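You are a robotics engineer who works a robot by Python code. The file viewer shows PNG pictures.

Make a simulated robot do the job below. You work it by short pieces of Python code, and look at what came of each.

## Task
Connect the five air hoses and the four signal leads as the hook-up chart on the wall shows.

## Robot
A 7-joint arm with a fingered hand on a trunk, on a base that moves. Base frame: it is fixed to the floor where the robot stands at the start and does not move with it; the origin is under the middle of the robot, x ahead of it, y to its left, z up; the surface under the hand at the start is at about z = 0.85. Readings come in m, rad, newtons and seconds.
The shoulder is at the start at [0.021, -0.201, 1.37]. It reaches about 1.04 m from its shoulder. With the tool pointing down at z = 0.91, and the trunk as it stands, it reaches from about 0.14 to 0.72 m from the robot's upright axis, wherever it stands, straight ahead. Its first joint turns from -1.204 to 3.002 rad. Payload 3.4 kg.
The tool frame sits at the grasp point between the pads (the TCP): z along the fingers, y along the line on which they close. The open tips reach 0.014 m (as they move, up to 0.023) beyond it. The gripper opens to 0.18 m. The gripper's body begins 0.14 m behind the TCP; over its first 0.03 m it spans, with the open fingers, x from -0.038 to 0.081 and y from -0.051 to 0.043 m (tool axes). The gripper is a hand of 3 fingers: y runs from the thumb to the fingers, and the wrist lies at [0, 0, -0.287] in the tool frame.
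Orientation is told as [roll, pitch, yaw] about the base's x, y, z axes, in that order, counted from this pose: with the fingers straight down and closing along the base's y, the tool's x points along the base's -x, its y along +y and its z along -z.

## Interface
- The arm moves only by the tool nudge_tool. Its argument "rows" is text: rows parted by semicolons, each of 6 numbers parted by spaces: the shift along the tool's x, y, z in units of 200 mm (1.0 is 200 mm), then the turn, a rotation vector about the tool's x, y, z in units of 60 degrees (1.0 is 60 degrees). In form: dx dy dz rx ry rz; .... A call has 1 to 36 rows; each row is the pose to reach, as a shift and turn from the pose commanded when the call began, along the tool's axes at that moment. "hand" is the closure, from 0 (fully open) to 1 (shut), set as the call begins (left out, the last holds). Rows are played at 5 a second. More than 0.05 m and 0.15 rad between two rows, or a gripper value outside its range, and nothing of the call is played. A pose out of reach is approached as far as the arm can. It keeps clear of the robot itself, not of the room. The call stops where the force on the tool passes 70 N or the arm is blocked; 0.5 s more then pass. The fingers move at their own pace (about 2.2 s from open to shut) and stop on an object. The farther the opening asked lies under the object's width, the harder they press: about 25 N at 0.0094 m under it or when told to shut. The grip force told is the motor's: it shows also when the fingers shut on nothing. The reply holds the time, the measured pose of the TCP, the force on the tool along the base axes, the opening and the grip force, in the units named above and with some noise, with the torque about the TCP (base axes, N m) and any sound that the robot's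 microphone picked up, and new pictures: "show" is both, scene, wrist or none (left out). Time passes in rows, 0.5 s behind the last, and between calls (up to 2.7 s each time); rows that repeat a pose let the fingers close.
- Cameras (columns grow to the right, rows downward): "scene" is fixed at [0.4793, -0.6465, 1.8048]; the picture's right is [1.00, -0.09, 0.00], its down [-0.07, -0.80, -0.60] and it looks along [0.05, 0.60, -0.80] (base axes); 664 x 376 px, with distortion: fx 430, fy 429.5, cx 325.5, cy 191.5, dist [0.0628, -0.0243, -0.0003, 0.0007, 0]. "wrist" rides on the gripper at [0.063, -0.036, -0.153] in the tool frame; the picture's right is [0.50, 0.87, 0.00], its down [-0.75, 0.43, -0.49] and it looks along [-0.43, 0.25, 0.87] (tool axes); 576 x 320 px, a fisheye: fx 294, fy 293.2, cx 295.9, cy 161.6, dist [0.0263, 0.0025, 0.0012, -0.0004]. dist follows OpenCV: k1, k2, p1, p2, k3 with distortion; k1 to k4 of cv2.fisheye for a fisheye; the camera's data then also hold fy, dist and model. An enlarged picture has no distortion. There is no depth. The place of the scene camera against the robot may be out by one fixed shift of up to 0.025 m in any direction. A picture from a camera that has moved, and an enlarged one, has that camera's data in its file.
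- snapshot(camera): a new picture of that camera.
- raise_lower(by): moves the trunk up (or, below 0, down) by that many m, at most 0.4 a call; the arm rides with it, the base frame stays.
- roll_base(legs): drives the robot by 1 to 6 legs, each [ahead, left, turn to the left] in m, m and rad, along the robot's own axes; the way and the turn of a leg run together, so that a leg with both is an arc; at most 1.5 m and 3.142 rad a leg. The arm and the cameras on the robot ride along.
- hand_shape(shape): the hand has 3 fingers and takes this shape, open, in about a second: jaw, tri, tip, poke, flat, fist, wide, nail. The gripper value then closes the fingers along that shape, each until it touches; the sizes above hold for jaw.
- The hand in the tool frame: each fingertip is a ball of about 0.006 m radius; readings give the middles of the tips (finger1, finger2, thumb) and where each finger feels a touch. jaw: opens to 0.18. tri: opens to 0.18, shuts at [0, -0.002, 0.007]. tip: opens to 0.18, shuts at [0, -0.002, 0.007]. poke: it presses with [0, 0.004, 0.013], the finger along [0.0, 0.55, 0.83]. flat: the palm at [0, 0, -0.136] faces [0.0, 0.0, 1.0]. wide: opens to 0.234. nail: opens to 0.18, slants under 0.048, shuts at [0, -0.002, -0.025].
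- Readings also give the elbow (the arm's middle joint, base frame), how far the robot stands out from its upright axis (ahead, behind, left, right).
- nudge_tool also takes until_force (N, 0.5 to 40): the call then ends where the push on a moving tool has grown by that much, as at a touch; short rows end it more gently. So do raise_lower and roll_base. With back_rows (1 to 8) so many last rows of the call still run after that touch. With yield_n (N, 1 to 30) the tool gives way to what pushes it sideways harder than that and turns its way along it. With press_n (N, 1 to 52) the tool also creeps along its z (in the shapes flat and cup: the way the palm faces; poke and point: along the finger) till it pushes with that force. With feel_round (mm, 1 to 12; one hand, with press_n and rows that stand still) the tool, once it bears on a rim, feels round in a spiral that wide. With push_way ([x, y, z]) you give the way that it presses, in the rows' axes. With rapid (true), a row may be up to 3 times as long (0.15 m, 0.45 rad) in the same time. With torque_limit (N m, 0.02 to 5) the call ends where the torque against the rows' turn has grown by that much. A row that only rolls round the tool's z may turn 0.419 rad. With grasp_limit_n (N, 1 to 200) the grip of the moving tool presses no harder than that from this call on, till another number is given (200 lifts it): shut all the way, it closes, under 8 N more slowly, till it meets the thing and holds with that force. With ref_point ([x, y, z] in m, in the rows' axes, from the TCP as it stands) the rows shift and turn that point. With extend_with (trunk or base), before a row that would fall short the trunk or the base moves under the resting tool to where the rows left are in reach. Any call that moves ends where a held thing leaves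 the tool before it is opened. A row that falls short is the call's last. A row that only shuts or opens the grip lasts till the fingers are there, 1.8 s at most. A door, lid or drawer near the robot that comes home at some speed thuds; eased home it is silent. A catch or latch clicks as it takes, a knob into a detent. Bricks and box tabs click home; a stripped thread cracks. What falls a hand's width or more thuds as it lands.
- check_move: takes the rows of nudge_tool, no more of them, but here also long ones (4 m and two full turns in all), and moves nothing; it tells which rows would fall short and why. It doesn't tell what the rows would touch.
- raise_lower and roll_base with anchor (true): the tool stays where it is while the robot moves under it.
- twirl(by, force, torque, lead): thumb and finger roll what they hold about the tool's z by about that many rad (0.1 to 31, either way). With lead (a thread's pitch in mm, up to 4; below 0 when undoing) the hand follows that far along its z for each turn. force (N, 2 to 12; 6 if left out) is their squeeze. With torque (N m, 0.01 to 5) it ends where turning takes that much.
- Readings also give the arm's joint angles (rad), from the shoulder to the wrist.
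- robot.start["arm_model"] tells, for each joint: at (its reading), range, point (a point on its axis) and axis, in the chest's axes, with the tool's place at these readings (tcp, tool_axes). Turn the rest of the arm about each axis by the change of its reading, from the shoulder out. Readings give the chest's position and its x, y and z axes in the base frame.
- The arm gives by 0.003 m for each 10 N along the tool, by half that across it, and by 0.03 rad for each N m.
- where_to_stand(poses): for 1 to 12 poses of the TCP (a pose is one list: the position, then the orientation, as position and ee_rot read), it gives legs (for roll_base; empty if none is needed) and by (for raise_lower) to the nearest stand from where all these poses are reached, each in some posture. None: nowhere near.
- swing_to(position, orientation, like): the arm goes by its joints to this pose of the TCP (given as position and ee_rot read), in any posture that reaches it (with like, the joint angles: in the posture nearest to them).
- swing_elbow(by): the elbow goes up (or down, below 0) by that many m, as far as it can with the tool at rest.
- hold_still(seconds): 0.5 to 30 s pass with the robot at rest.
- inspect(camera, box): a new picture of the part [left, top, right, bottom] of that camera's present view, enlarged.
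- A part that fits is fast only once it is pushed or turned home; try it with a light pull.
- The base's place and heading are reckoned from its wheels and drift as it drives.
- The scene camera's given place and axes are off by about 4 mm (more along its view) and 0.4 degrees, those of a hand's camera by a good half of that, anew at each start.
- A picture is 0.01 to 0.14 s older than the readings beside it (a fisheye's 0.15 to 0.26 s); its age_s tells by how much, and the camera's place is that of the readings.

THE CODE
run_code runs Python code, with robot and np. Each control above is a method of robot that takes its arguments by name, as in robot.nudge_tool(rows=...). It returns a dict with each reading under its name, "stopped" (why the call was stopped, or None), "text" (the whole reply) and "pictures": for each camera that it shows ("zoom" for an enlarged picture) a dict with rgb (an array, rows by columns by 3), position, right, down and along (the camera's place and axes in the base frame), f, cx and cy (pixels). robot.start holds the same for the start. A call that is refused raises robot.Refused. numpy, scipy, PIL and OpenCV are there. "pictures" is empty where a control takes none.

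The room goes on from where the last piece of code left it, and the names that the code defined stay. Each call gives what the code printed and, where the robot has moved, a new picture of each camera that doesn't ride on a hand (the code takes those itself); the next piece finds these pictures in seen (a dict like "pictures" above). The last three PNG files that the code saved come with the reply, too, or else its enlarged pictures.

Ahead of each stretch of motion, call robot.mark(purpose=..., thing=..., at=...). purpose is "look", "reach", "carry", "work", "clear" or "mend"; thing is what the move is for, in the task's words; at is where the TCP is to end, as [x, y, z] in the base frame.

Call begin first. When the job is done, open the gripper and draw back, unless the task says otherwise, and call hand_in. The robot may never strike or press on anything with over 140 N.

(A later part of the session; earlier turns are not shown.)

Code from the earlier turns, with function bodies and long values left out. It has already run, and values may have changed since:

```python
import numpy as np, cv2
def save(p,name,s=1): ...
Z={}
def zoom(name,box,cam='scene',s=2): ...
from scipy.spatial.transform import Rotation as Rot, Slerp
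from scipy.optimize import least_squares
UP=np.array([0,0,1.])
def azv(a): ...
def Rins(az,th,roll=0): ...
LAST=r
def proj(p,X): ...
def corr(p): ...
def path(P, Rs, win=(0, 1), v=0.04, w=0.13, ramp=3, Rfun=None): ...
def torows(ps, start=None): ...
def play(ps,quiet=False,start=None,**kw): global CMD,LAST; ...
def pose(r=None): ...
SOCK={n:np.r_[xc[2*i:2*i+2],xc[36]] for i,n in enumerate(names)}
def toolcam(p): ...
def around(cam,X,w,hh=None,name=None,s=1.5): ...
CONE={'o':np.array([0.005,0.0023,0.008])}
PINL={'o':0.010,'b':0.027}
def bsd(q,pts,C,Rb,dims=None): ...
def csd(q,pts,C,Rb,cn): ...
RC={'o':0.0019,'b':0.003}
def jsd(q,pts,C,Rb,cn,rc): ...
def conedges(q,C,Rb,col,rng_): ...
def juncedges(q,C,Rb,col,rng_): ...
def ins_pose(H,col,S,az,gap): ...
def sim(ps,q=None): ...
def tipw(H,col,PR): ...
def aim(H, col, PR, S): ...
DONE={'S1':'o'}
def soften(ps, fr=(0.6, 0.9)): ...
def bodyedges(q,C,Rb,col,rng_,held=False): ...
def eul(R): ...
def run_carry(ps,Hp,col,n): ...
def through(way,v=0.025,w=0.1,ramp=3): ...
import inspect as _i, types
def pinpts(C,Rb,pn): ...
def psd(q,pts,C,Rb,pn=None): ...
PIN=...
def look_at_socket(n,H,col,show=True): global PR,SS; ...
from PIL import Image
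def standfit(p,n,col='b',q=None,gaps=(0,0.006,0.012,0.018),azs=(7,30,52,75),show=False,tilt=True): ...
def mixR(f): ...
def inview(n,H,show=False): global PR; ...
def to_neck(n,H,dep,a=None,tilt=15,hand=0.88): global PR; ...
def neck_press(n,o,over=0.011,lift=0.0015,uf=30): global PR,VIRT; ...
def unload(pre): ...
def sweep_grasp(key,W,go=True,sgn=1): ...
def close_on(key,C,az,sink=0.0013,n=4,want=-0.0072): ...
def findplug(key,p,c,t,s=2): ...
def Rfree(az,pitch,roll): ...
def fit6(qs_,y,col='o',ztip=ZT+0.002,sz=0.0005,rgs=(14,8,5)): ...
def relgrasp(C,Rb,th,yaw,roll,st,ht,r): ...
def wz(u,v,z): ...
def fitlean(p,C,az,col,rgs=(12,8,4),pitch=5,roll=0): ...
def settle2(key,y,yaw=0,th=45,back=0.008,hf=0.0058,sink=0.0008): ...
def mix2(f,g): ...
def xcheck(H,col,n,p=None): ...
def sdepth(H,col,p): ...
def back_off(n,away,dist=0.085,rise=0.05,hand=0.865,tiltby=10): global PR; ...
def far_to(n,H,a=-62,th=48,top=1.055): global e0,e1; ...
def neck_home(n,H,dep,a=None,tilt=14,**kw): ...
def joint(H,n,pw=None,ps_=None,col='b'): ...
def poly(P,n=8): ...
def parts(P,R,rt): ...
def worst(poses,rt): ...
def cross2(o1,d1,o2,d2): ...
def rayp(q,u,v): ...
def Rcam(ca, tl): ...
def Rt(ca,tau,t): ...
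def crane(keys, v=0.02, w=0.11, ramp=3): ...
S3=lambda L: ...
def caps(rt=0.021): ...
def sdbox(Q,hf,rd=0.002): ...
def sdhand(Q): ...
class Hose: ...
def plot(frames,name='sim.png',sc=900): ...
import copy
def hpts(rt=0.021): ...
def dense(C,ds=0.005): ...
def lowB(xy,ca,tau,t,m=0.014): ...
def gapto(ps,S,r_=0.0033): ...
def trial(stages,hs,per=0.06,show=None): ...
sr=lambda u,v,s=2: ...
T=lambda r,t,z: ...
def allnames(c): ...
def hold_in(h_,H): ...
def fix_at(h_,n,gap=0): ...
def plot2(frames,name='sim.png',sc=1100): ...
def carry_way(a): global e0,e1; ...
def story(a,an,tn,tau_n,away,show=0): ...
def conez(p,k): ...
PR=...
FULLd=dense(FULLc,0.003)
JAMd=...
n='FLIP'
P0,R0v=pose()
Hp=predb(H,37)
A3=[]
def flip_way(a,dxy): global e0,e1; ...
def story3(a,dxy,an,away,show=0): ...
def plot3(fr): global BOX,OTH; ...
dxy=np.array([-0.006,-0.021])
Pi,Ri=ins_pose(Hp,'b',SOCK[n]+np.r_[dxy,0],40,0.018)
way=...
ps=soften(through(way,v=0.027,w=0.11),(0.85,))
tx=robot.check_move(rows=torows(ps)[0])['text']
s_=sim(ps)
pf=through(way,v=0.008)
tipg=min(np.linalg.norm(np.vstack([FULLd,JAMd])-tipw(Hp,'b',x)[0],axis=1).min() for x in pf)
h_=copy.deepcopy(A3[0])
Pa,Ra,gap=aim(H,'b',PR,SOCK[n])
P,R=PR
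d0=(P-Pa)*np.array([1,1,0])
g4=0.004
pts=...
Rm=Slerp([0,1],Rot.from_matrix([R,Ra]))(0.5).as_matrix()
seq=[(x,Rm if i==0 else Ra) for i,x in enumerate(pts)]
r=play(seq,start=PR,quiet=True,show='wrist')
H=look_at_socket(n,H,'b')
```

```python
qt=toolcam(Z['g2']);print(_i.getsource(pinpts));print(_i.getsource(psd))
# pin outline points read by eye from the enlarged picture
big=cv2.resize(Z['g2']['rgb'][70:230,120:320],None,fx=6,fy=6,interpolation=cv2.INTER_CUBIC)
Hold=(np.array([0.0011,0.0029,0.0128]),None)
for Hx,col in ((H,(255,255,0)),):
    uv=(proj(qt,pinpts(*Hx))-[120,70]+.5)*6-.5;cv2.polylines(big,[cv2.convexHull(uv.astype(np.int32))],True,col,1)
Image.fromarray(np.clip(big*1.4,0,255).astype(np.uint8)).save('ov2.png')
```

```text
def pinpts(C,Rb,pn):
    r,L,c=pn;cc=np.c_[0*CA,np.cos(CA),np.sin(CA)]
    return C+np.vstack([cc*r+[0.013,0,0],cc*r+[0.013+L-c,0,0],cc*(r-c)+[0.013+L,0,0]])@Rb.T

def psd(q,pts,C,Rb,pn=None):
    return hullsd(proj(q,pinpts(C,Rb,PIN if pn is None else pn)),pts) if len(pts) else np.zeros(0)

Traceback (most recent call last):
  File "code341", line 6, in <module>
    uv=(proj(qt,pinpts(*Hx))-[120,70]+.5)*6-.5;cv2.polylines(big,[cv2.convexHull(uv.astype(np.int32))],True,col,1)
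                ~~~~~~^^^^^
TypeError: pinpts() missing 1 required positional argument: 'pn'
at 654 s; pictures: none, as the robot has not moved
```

```python
uv=(proj(qt,pinpts(*H,PIN))-[120,70]+.5)*6-.5;cv2.polylines(big,[cv2.convexHull(uv.astype(np.int32))],True,(255,255,0),1)
u=(proj(qt,(SOCK[n]-PR[0])@PR[1])[0]-[120,70]+.5)*6-.5;cv2.circle(big,tuple(u.astype(int)),4,(0,255,0),-1)
Image.fromarray(np.clip(big*1.4,0,255).astype(np.uint8)).save('ov2.png');print(PIN)
```

```text
[0.003  0.0299 0.0017]
at 654 s; pictures: ov2.png
```

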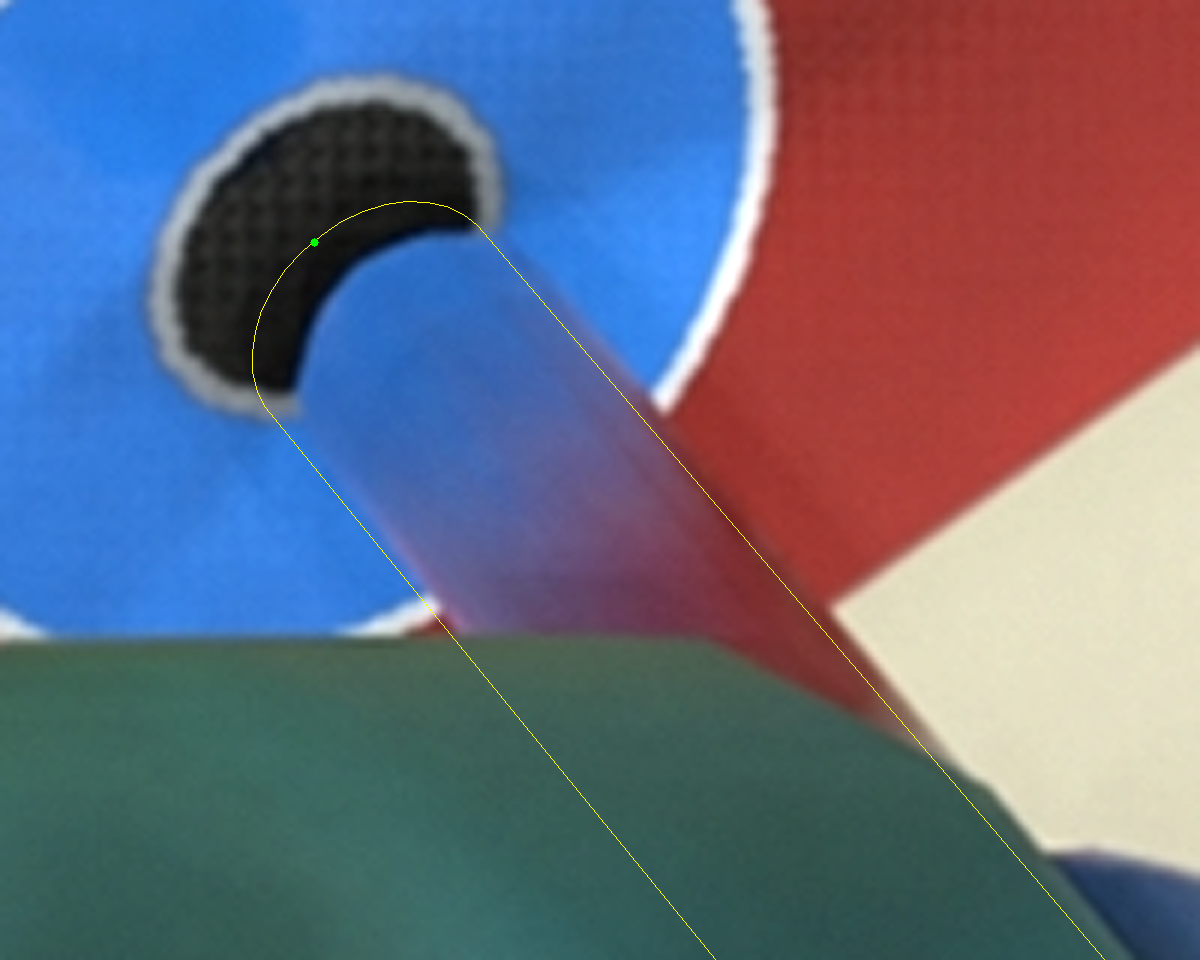

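```python
pp=(np.array([(299,392),(308,345),(328,300),(360,264),(400,243),(445,234),(480,237),(392,540),(430,595),(462,632),(600,352),(640,395),(835,607),(900,695),(945,755)],float)+.5)/6-.5+[120,70]
pp=np.repeat(pp,4,axis=0);C,Rb=H[0].copy(),H[1].copy();cam=np.array(qt['position']);vd=(C-cam)/np.linalg.norm(C-cam)
C=C-vd*0.0017;bp=bodyedges(qt,C,Rb,'b',4,True);cp=conedges(qt,C,Rb,'b',4);jp=juncedges(qt,C,Rb,'b',4)
def res(x):
    R_=Rot.from_rotvec(x[3:6]*30).as_matrix()@Rb;return np.concatenate([bsd(qt,bp,x[:3],R_)/2,csd(qt,cp,x[:3],R_,CONE['b'])/2,jsd(qt,jp,x[:3],R_,CONE['b'],RC['b'])/2,psd(qt,pp,x[:3],R_)/2,np.full(9,((x[:3]-C)@vd)/0.001),np.full(9,(x[3:6]@Rb[:,0])*30/0.06)])
s=least_squares(res,np.r_[C,0,0,0],x_scale=0.001,loss='soft_l1');H=(s.x[:3]+vd*0.0013,Rot.from_rotvec(s.x[3:6]*30).as_matrix()@Rb)
t,d=tipw(H,'b',PR);print(H[0],np.std(s.fun),((t-SOCK[n])*1000).round(1),d.round(3))
if np.linalg.norm((t-SOCK[n])[:2])<0.003:
    Pa,Ra,gap=aim(H,'b',PR,SOCK[n]);AIM=(Pa,Ra);zs=[gap-0.0005,0.002,0.0]+list(np.arange(-0.0028,-0.018,-0.0028))+[-0.018]
    robot.mark(purpose='work',thing='air hose plug into FLIP',at=(Pa-UP*PINL['b']).round(4).tolist())
    r=play([(Pa+UP*z,Ra) for z in zs],start=PR,quiet=True,show='wrist',until_force=4.5);VIRT=(Pa+UP*zs[-1],Ra)
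    print('enter: force',r['force'],'heard',r.get('heard'),'stopped',r['stopped'],r['fingertips'])
    H,dep=inview(n,H,True);save(r['pictures']['wrist'],'w.png',2)
```

```text
[0.0012 0.0028 0.0125] 0.5300485999229537 [-0.9  0.   4.3] [ 0.011  0.01  -1.   ]
enter: force [-0.8, 0.0, -2.4] heard None stopped stopped in row 10: the force on the tool changed by as much as was asked; the commanded pose now lies on the row's line, as far along as the tool got [[0.0116, 0.0046, 0.0064], [-0.0098, 0.0049, 0.0071], [-0.0002, -0.0066, 0.0063]]
pnp [-0.7 -0.8 -0.1  0.8 -0.6 -0.1] rms 0.13 ['BLOW', 'LOW', 'FLIP'] dP [-0.7 -0.2 -1. ]
g2 5.07 times; it has an f, cx and cy of its own 1490.5 266.1 403.0 (576, 576, 3)
depth 14.9 body off [-0.1  0.6] dir [-0.001 -0.014 -1.   ] tips [[-7.2, -10.5, 1.6], [-6.8, 10.9, 1.7], [-0.8, 1.0, 11.2]] rms 0.31 28 76 29
at 657 s; pictures: scene, g2.png, ov.png, w.png
```

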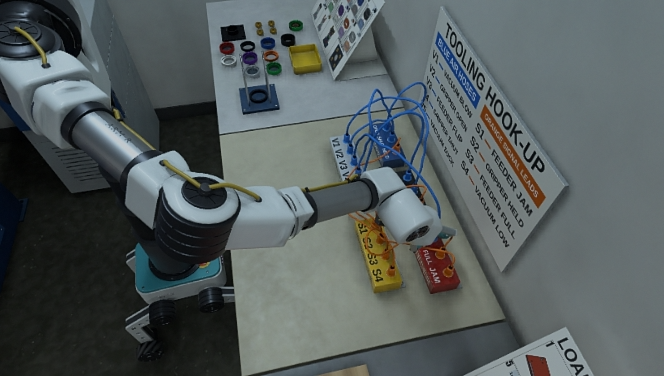

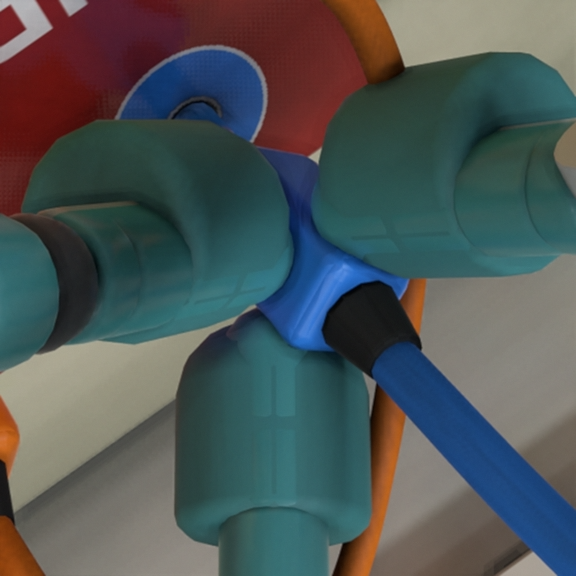

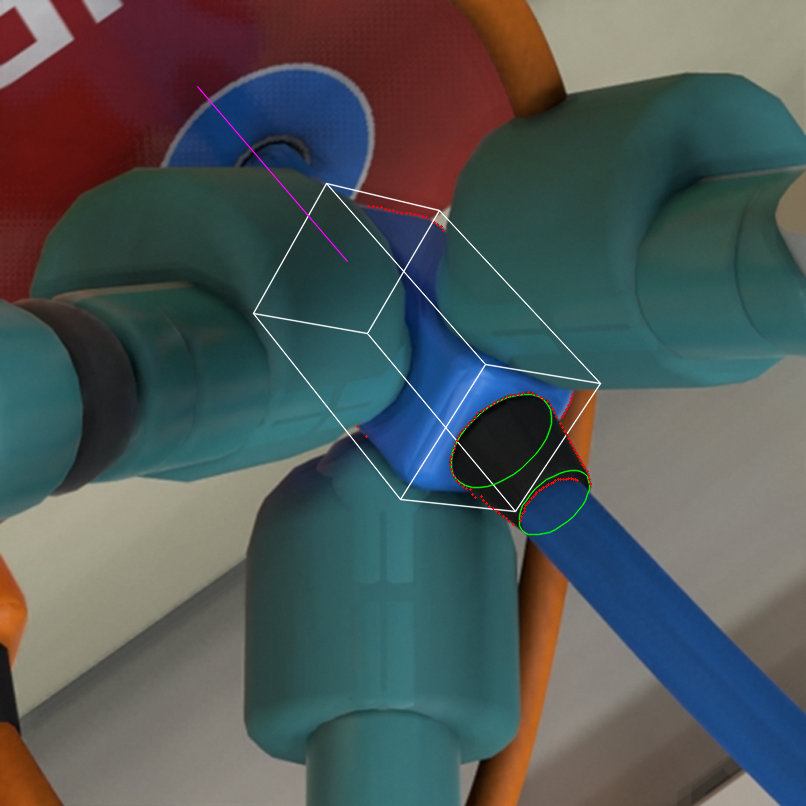

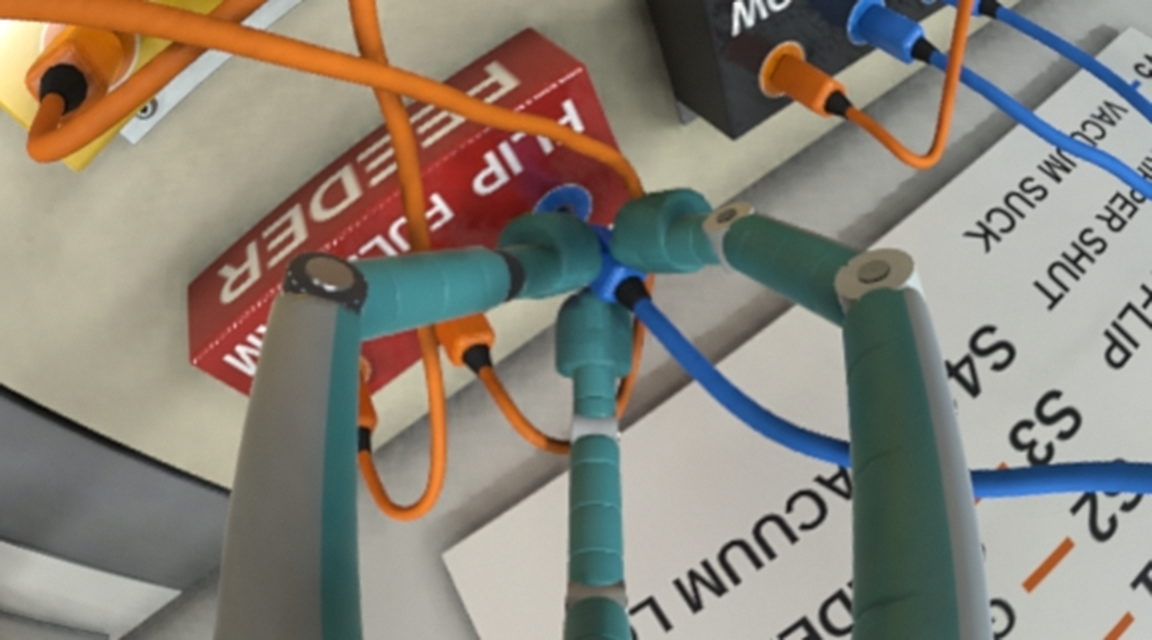

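```python
o=to_neck(n,H,dep,a=42,tilt=14);print(LAST.get('heard'))
Image.open('ov.png').save('ov3.png');around('scene',SOCK[n]+UP*0.08+np.array([-0.03,0,0]),160,name='z1',s=2);save(LAST['pictures']['wrist'],'w.png',2)
```

```text
7 every row is in reach
 [ 1.46  0.8  -1.82  1.06  1.75 -1.02 -0.34  0.    0.42 -0.22  1.34] (np.float64(15.3), 'F')
[0.4, -0.2, 0.4] 0.0204 None None
pnp [-1.3  1.1 -1.3  0.8  4.4  0.1] rms 0.64 ['SUCK', 'BLOW', 'LOW', 'FLIP'] dP [-0.2 -0.8  1.5]
g2 4.64 times; it has an f, cx and cy of its own 1362.8 267.7 369.1 (576, 576, 3)
depth 15.4 body off [-0.   0.6] dir [-0.003 -0.015 -1.   ] tips [[-24.3, -13.8, -8.3], [-25.0, 15.2, -7.7], [-17.0, -1.4, 16.6]] rms 0.31 56 59 28
still to go [ 0.2  0.1 -1.5]
None
at 659 s; pictures: scene, ov3.png, z1.png, w.png
```

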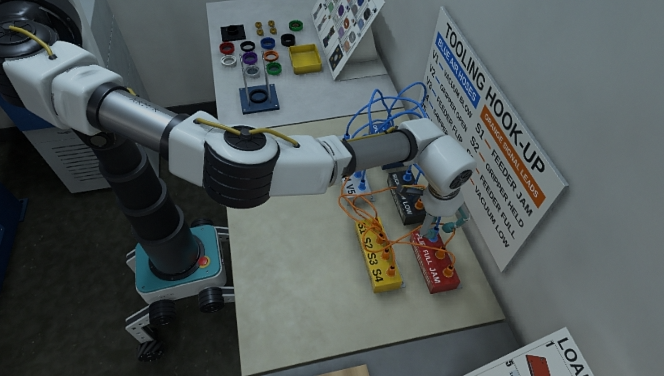

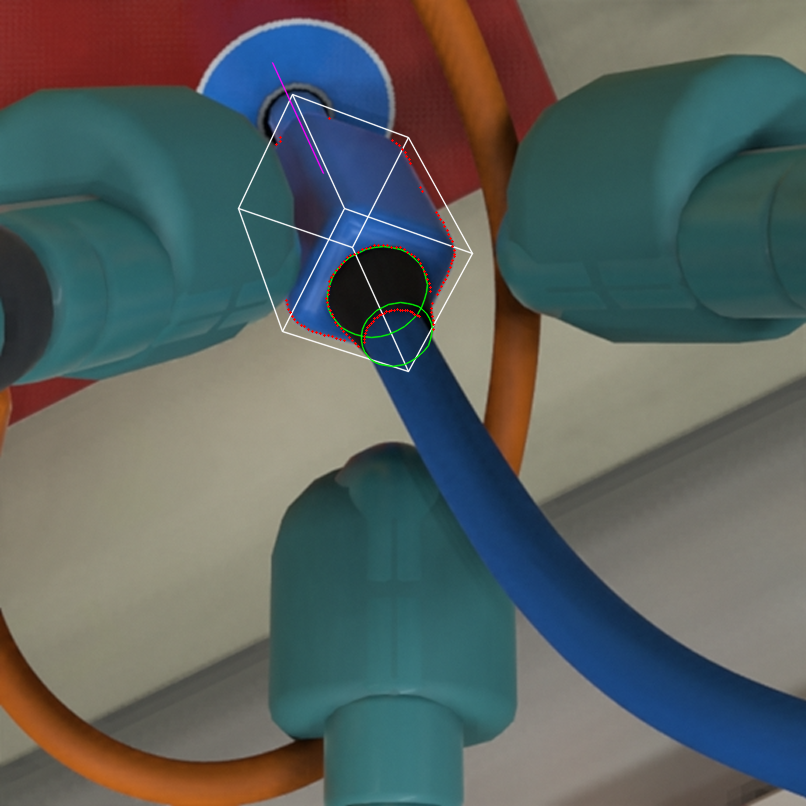

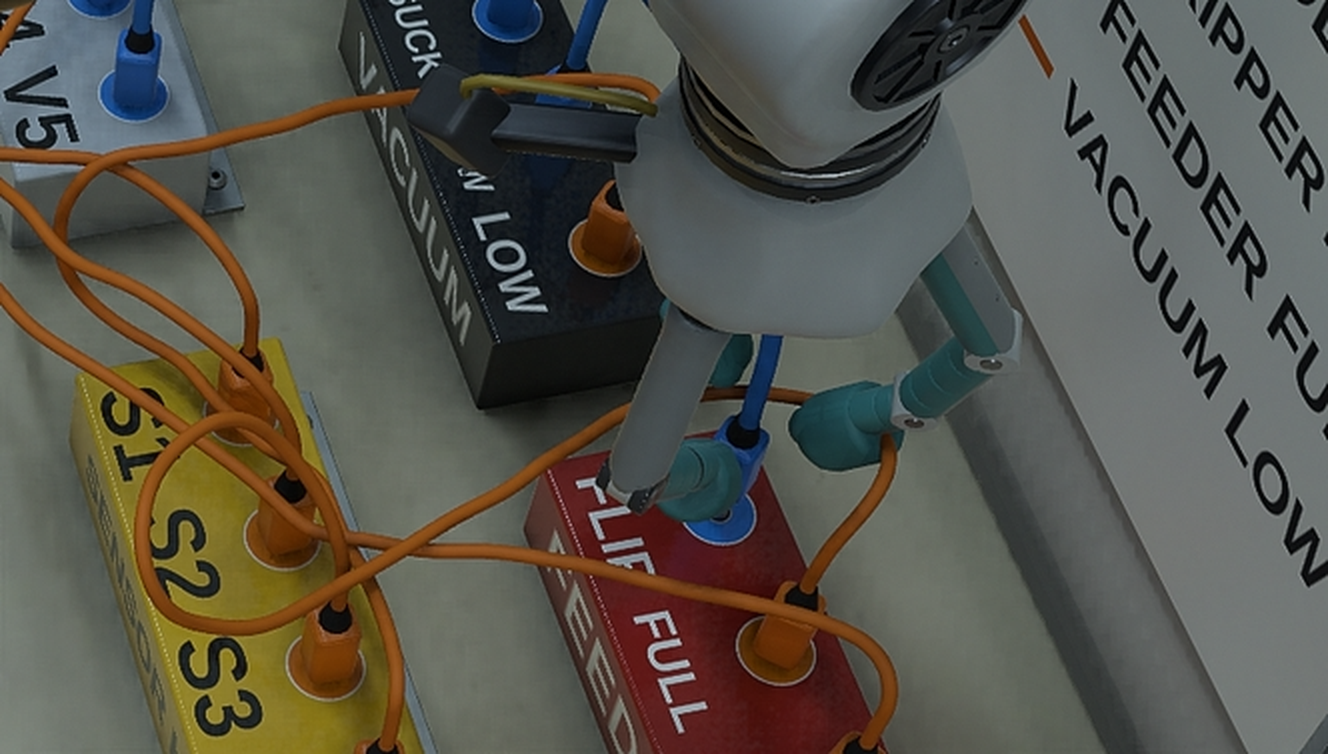

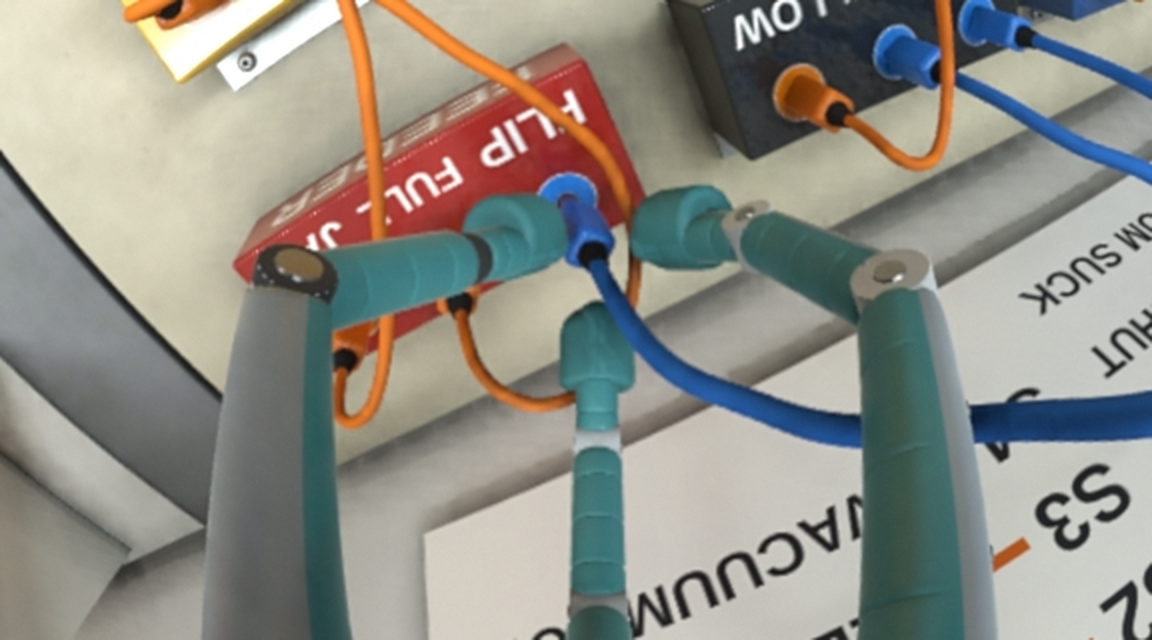

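```python
r=neck_press(n,o,lift=0.0013,over=0.012)
around('scene',SOCK[n]+UP*0.08+np.array([-0.03,0,0]),160,name='z1',s=2);save(r['pictures']['wrist'],'w.png',2)
```

```text
force [-3.9, -3.4, 16.2] heard snap stopped None grip 15.2 [[0.0072, 0.0032, 0.008], [-0.0068, 0.0055, 0.0071], [-0.0001, -0.0048, 0.0071]]
pnp [-0.7  0.2 -1.1  0.9  1.8 -1.3] rms 0.39 ['SUCK', 'BLOW', 'LOW', 'FLIP'] dP [-0.8 -0.4  0.8]
tips over the block, mm 33.2
g2 5.61 times; it has an f, cx and cy of its own 1650.8 263.9 384.8 (576, 576, 3)
at 662 s; pictures: scene, h2.png, z1.png, w.png
```

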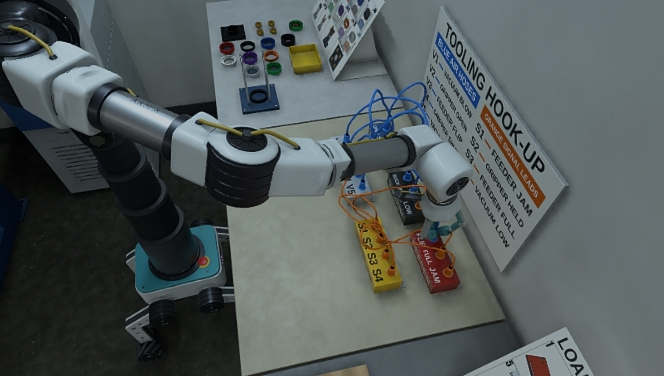

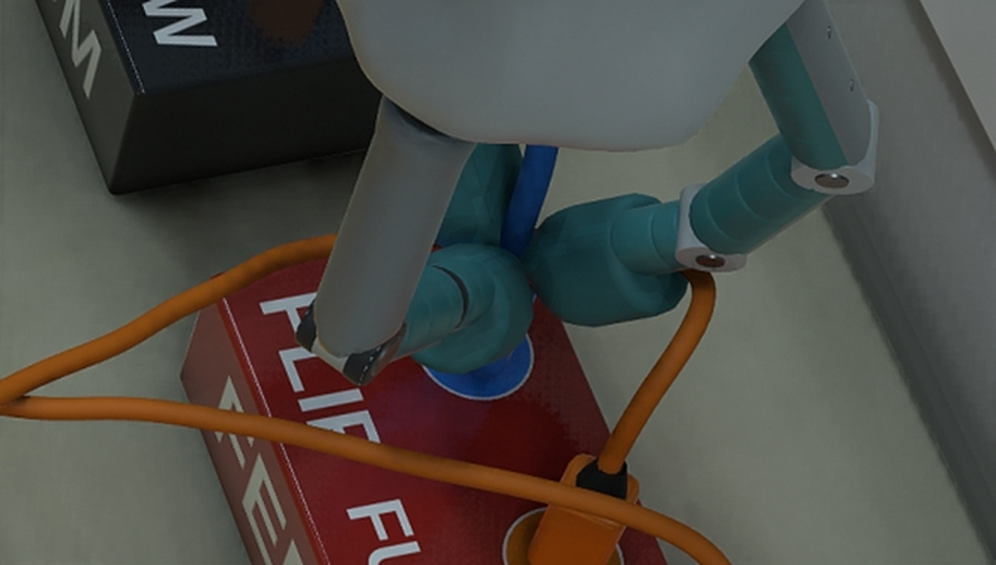

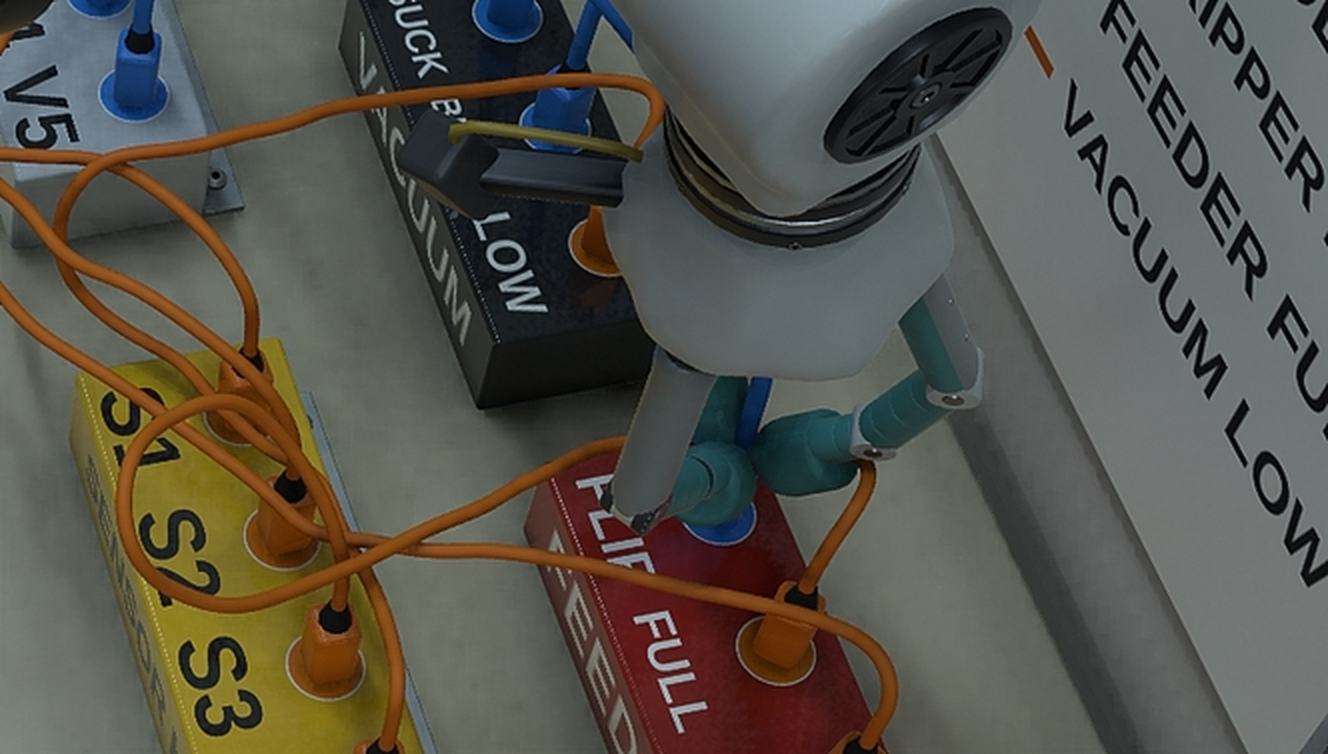

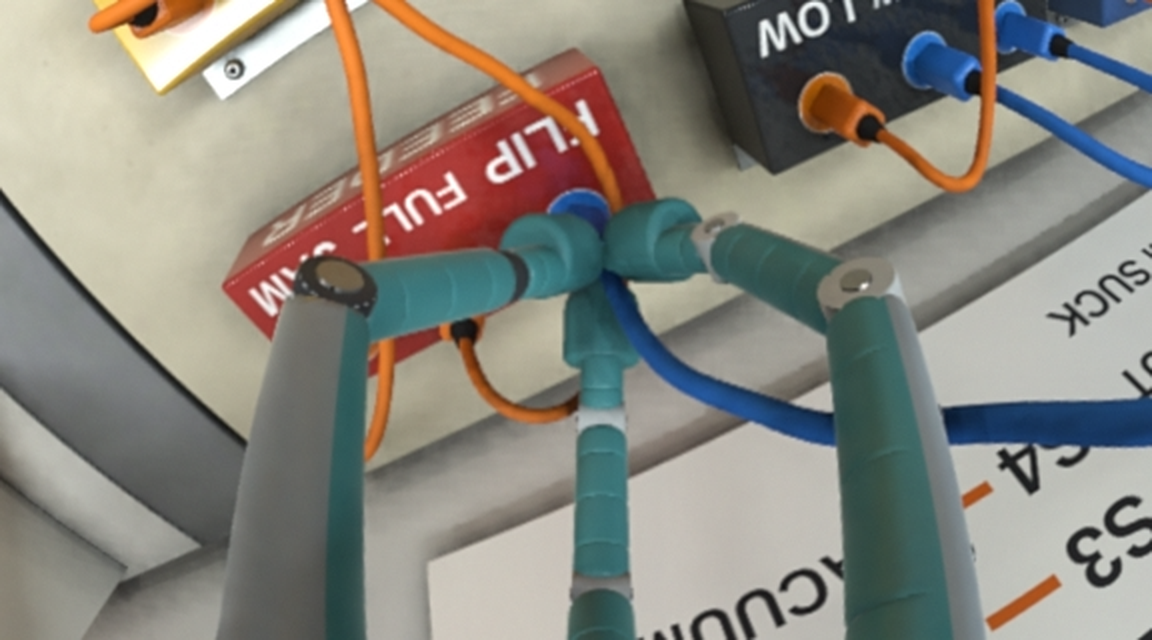

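```python
DONE[n]='b';P,R=PR;w_=azv(-138)
ps=[(VIRT[0]*0.35+P*0.65,R),(P+UP*0.003,R)]+path([P+UP*0.003,P+UP*0.03+w_*0.002,P+UP*0.048+w_*0.018,P+UP*0.058+w_*0.036],[R,R],v=0.014,ramp=2)
robot.mark(purpose='clear',thing='air hose plug in FLIP',at=ps[-1][0].round(4).tolist())
r=play(ps,start=VIRT,hand=0.86,show='wrist',quiet=True);print(len(ps),r['force'],r['width'],r.get('touch'),r.get('heard'),r['stopped'])
around('scene',SOCK[n]+UP*0.1+np.array([-0.04,0,0]),190,name='z1',s=2);save(r['pictures']['wrist'],'w.png',2)
```

```text
8 [-0.3, -0.7, 0.2] 0.0256 None None None
at 665 s; pictures: scene, z1.png, w.png
```

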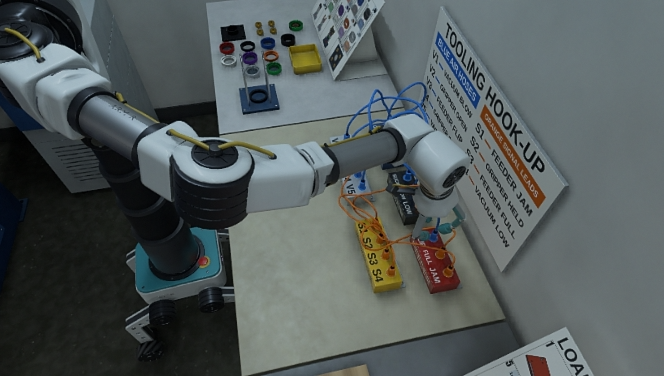

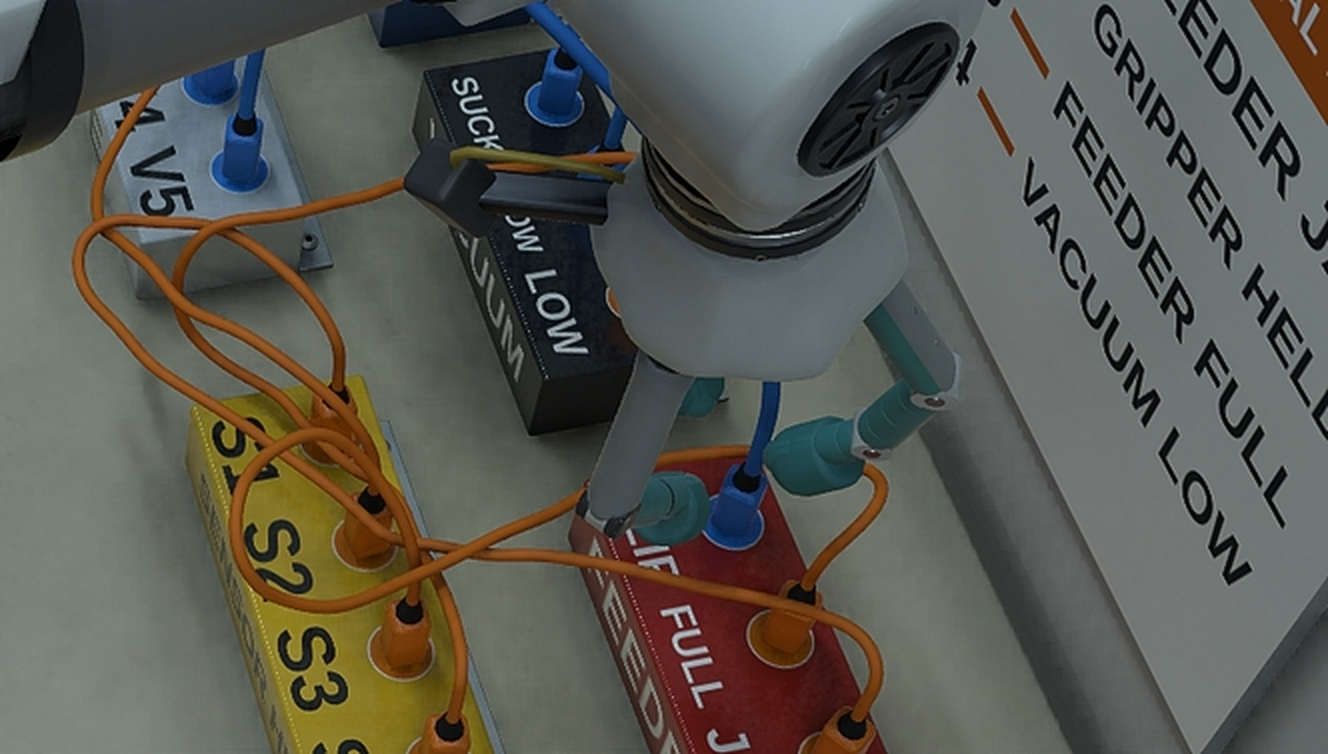

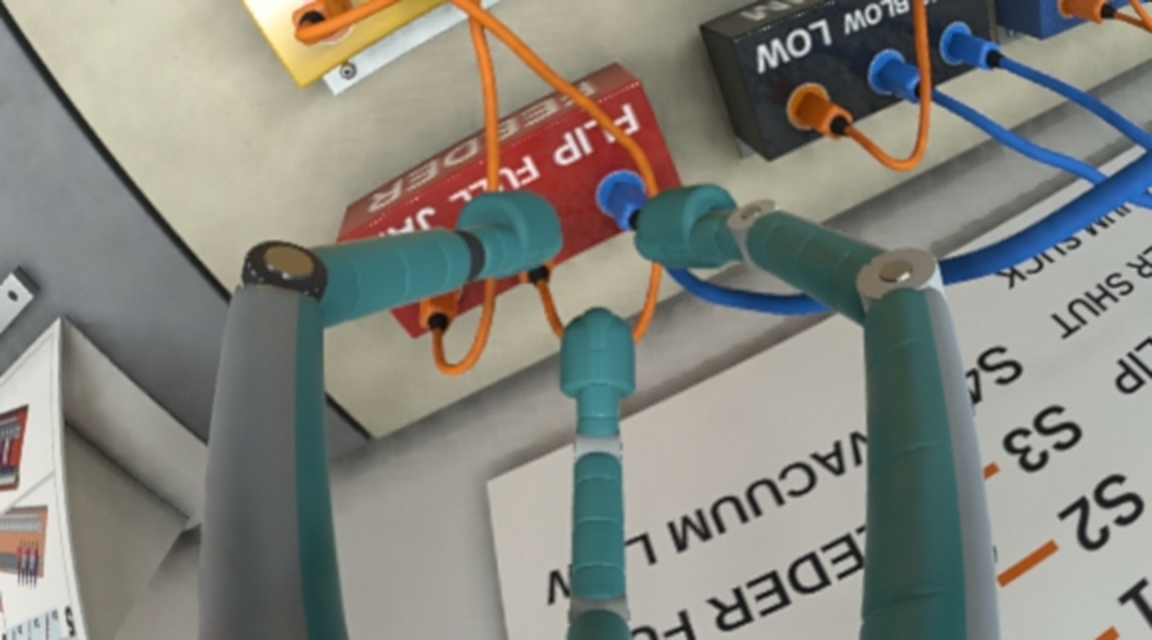

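```python
P,R=pose();Re=Rins(30,5);e0,e1=np.degrees(eul(R)),np.degrees(eul(Re))
way=[(P,R),(P+np.array([-0.022,-0.022,0.05]),R),(np.array([0.70,-0.20,1.10]),mixR(0.2)),(np.array([0.56,-0.22,1.13]),mixR(0.65)),(np.array([0.42,-0.20,1.13]),Re)]
ps=soften(through(way,v=0.036,w=0.12),(0.85,));tx=robot.check_move(rows=torows(ps)[0])['text'];s_=sim(ps)
print(len(ps),tx[:22],s_[-1].round(2),gapto(ps[1:],FULLd,0.002),[round(x[0][2],3) for x in ps])
if 'every row' in tx:
    robot.mark(purpose='clear',thing='hoses and leads',at=ps[-1][0].round(4).tolist())
    r=play(ps,hand=0.0,grasp_limit_n=200,show='wrist',quiet=True);print(r['force'],r['width'],r.get('touch'),r.get('heard'),r['stopped'])
    save(r['pictures']['wrist'],'w.png',2);around('scene',np.array([0.73,0.12,0.99]),190,name='z1',s=2.4);around('scene',np.array([0.73,-0.1,0.93]),200,name='z2',s=2.4)
```

```text
16 every row is in reach
 [ 1.89  1.83 -1.71  2.48  1.63 -1.65  0.31  0.    0.09 -0.41  1.35] 58 [np.float64(0.999), np.float64(1.019), np.float64(1.046), np.float64(1.071), np.float64(1.091), np.float64(1.107), np.float64(1.118), np.float64(1.124), np.float64(1.128), np.float64(1.13), np.float64(1.131), np.float64(1.131), np.float64(1.131), np.float64(1.13), np.float64(1.13), np.float64(1.13)]
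[0.3, 0.3, -0.1] 0.18 None None None
at 669 s; pictures: scene, w.png, z1.png, z2.png
```

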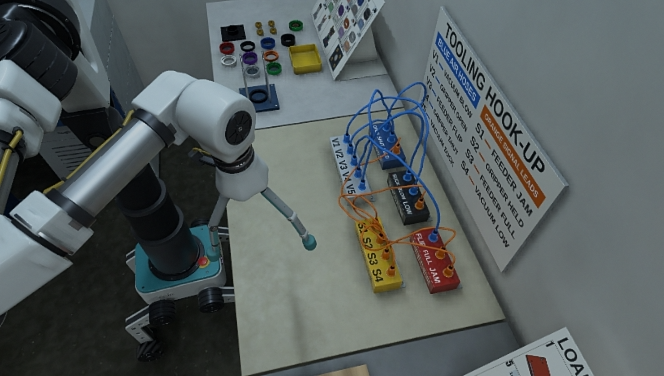

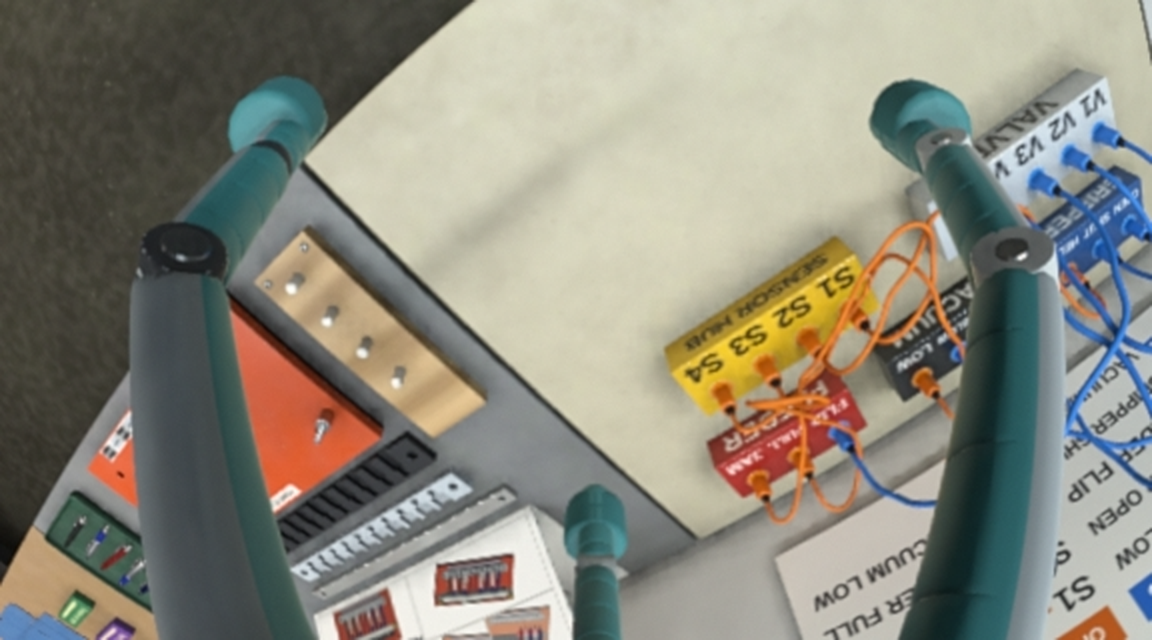

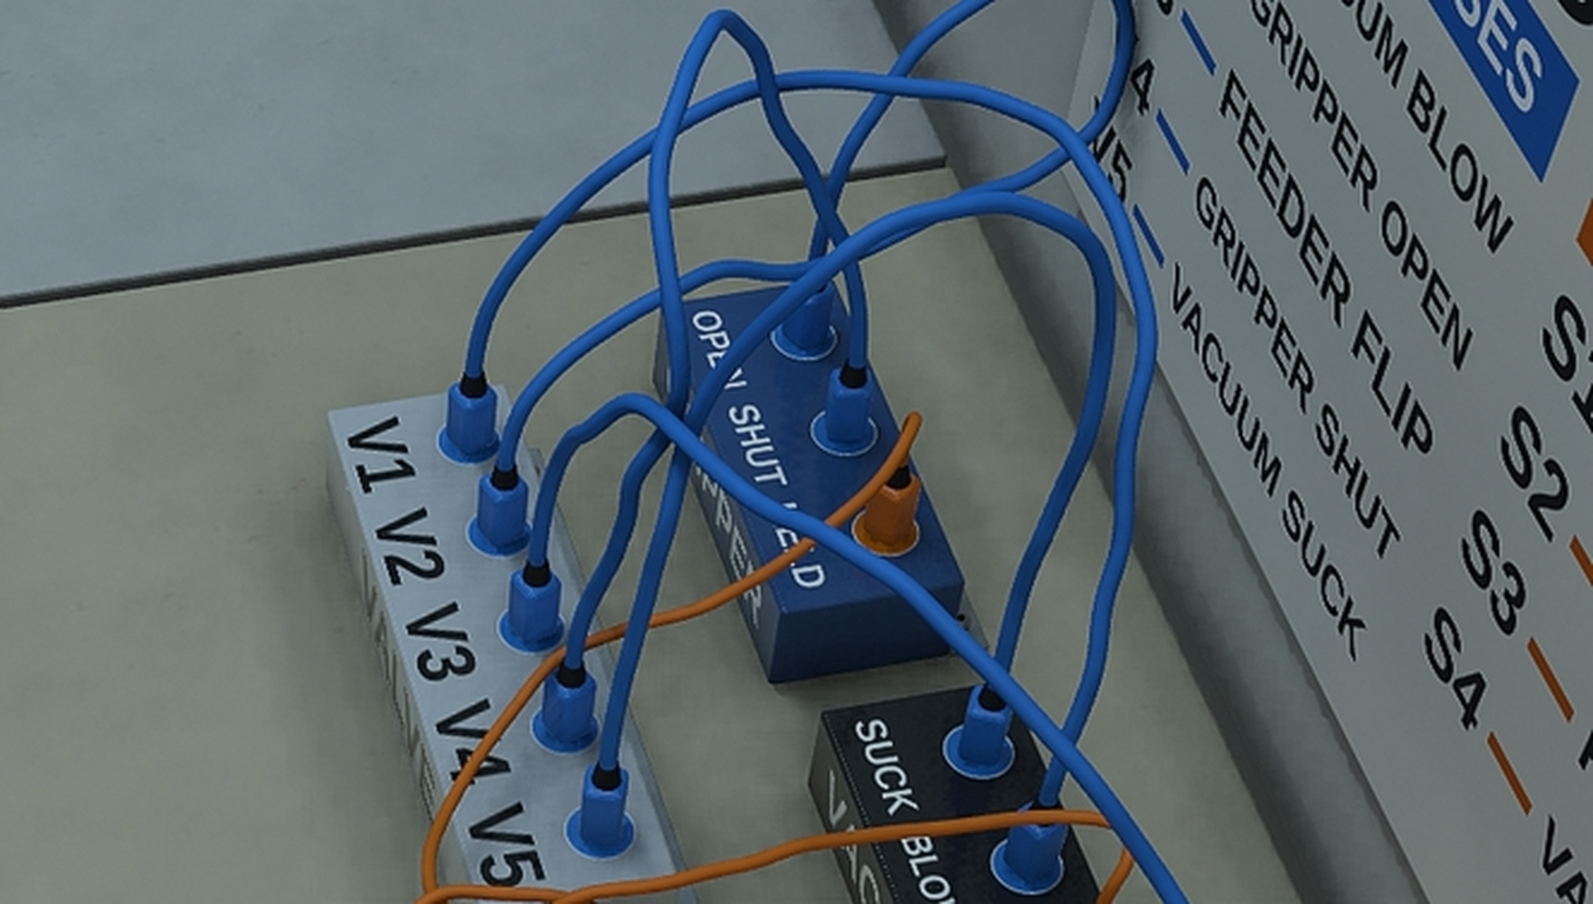

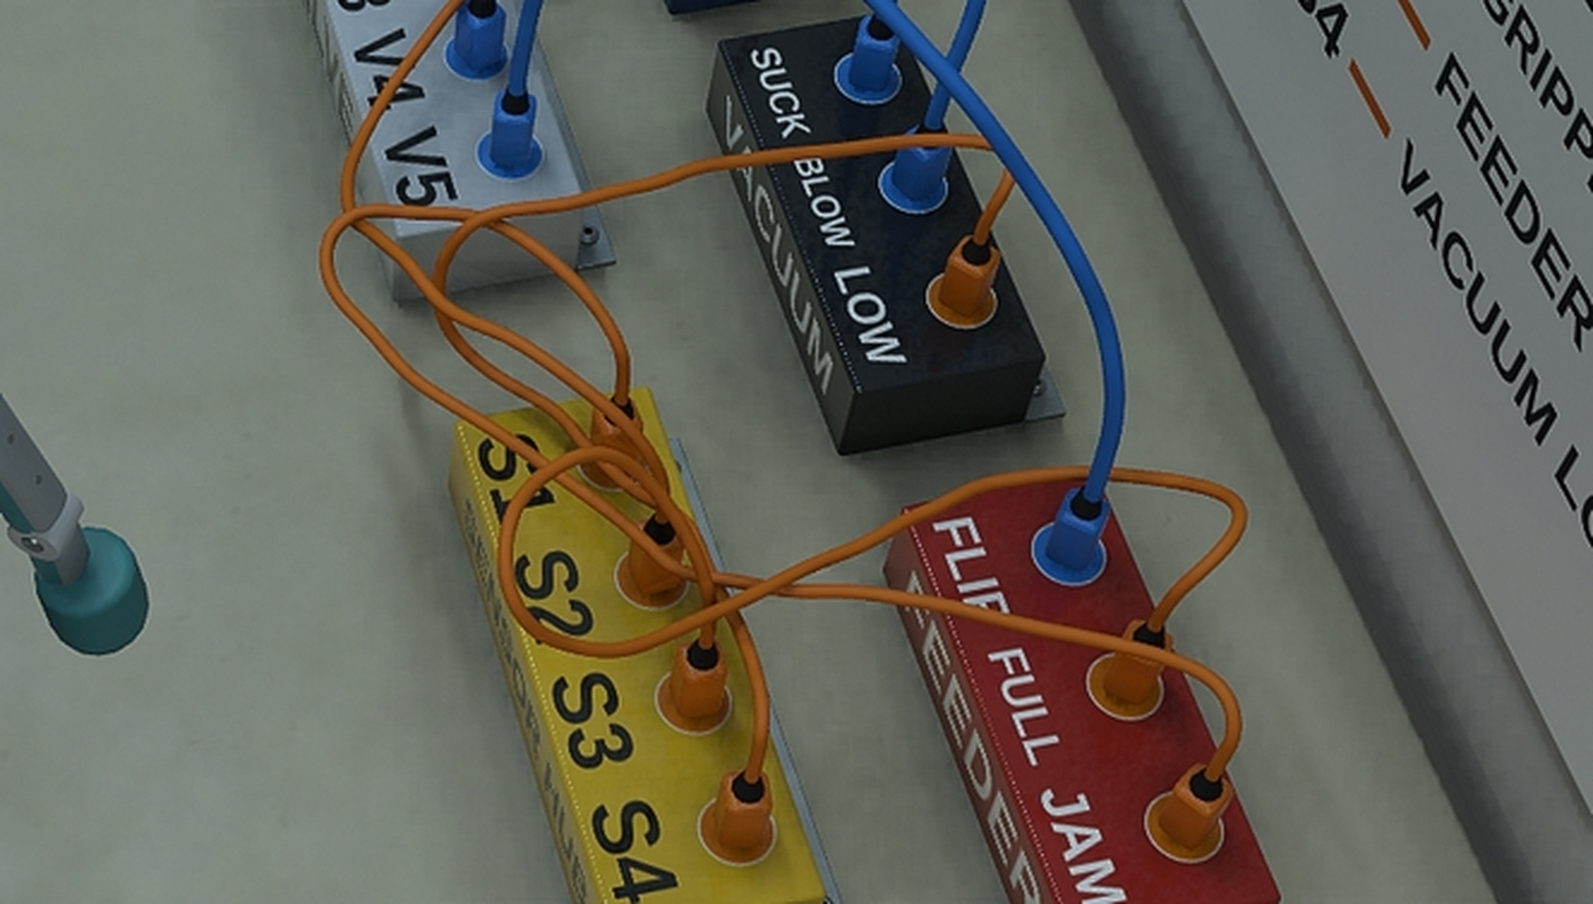

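```python
ims=[]
for k in SOCK:
    p=around('scene',SOCK[k]+UP*0.018,70);standfit(p,k,col=DONE[k],gaps=(0,0.004))
    q=corr(p);u,v=proj(q,SOCK[k]+UP*0.018)[0];u,v=int(u),int(v);im=cv2.resize(p['rgb'][v-75:v+75,u-55:u+55],None,fx=2.2,fy=2.2,interpolation=cv2.INTER_CUBIC);im=np.clip(im*1.4,0,255).astype(np.uint8)
    cv2.putText(im,k,(4,24),cv2.FONT_HERSHEY_SIMPLEX,0.8,(255,255,0),2);ims.append(im)
Image.fromarray(np.vstack([np.hstack(ims[i:i+6]) for i in (0,6,12)])).save('ov2.png')
zoom('z1',[415,0,575,280],'scene',3)
s=robot.snapshot(camera='scene')['pictures']['scene'];Image.fromarray(np.vstack([robot.start['pictures']['scene']['rgb'],s['rgb']])).resize((996,1128)).save('s.png')
```

```text
V1 gap under plug mm 0.1 xy [ 0.2 -0. ] face az 25.3 edge pts 75
V2 gap under plug mm -0.1 xy [ 0.2 -0. ] face az 23.5 edge pts 75
V3 gap under plug mm -0.1 xy [-0.  0.] face az 24.3 edge pts 76
V4 gap under plug mm -0.5 xy [ 0.2 -0. ] face az 33.5 edge pts 64
OPEN not seen
SHUT gap under plug mm -0.0 xy [-0.1  0. ] face az 48.3 edge pts 39
HELD gap under plug mm 0.1 xy [ 0.1 -0. ] face az 35.6 edge pts 42
V5 gap under plug mm 0.9 xy [-0.  0.] face az -14.7 edge pts 77
SUCK gap under plug mm -0.3 xy [ 0.3 -0. ] face az -19.3 edge pts 54
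BLOW gap under plug mm 0.2 xy [ 0.4 -0. ] face az 20.7 edge pts 33
LOW gap under plug mm -0.2 xy [-0.  0.] face az 47.3 edge pts 70
S1 gap under plug mm 0.7 xy [-0.5  0. ] face az 8.6 edge pts 38
S2 gap under plug mm 1.4 xy [-0.5  0. ] face az 12.0 edge pts 39
S3 gap under plug mm 1.2 xy [-0.4  0. ] face az 7.1 edge pts 83
S4 gap under plug mm 0.3 xy [-0.  0.] face az 87.6 edge pts 86
FLIP gap under plug mm 1.1 xy [-0.2  0.1] face az -37.7 edge pts 70
FULL gap under plug mm 2.8 xy [ 0.9 -0.1] face az 57.3 edge pts 34
JAM gap under plug mm -0.1 xy [ 0.2 -0.1] face az 41.2 edge pts 48
z1 1.36 times; it has an f, cx and cy of its own 584.3 207.6 256.8 (377, 664, 3)
at 669 s; pictures: ov2.png, z1.png, s.png
```

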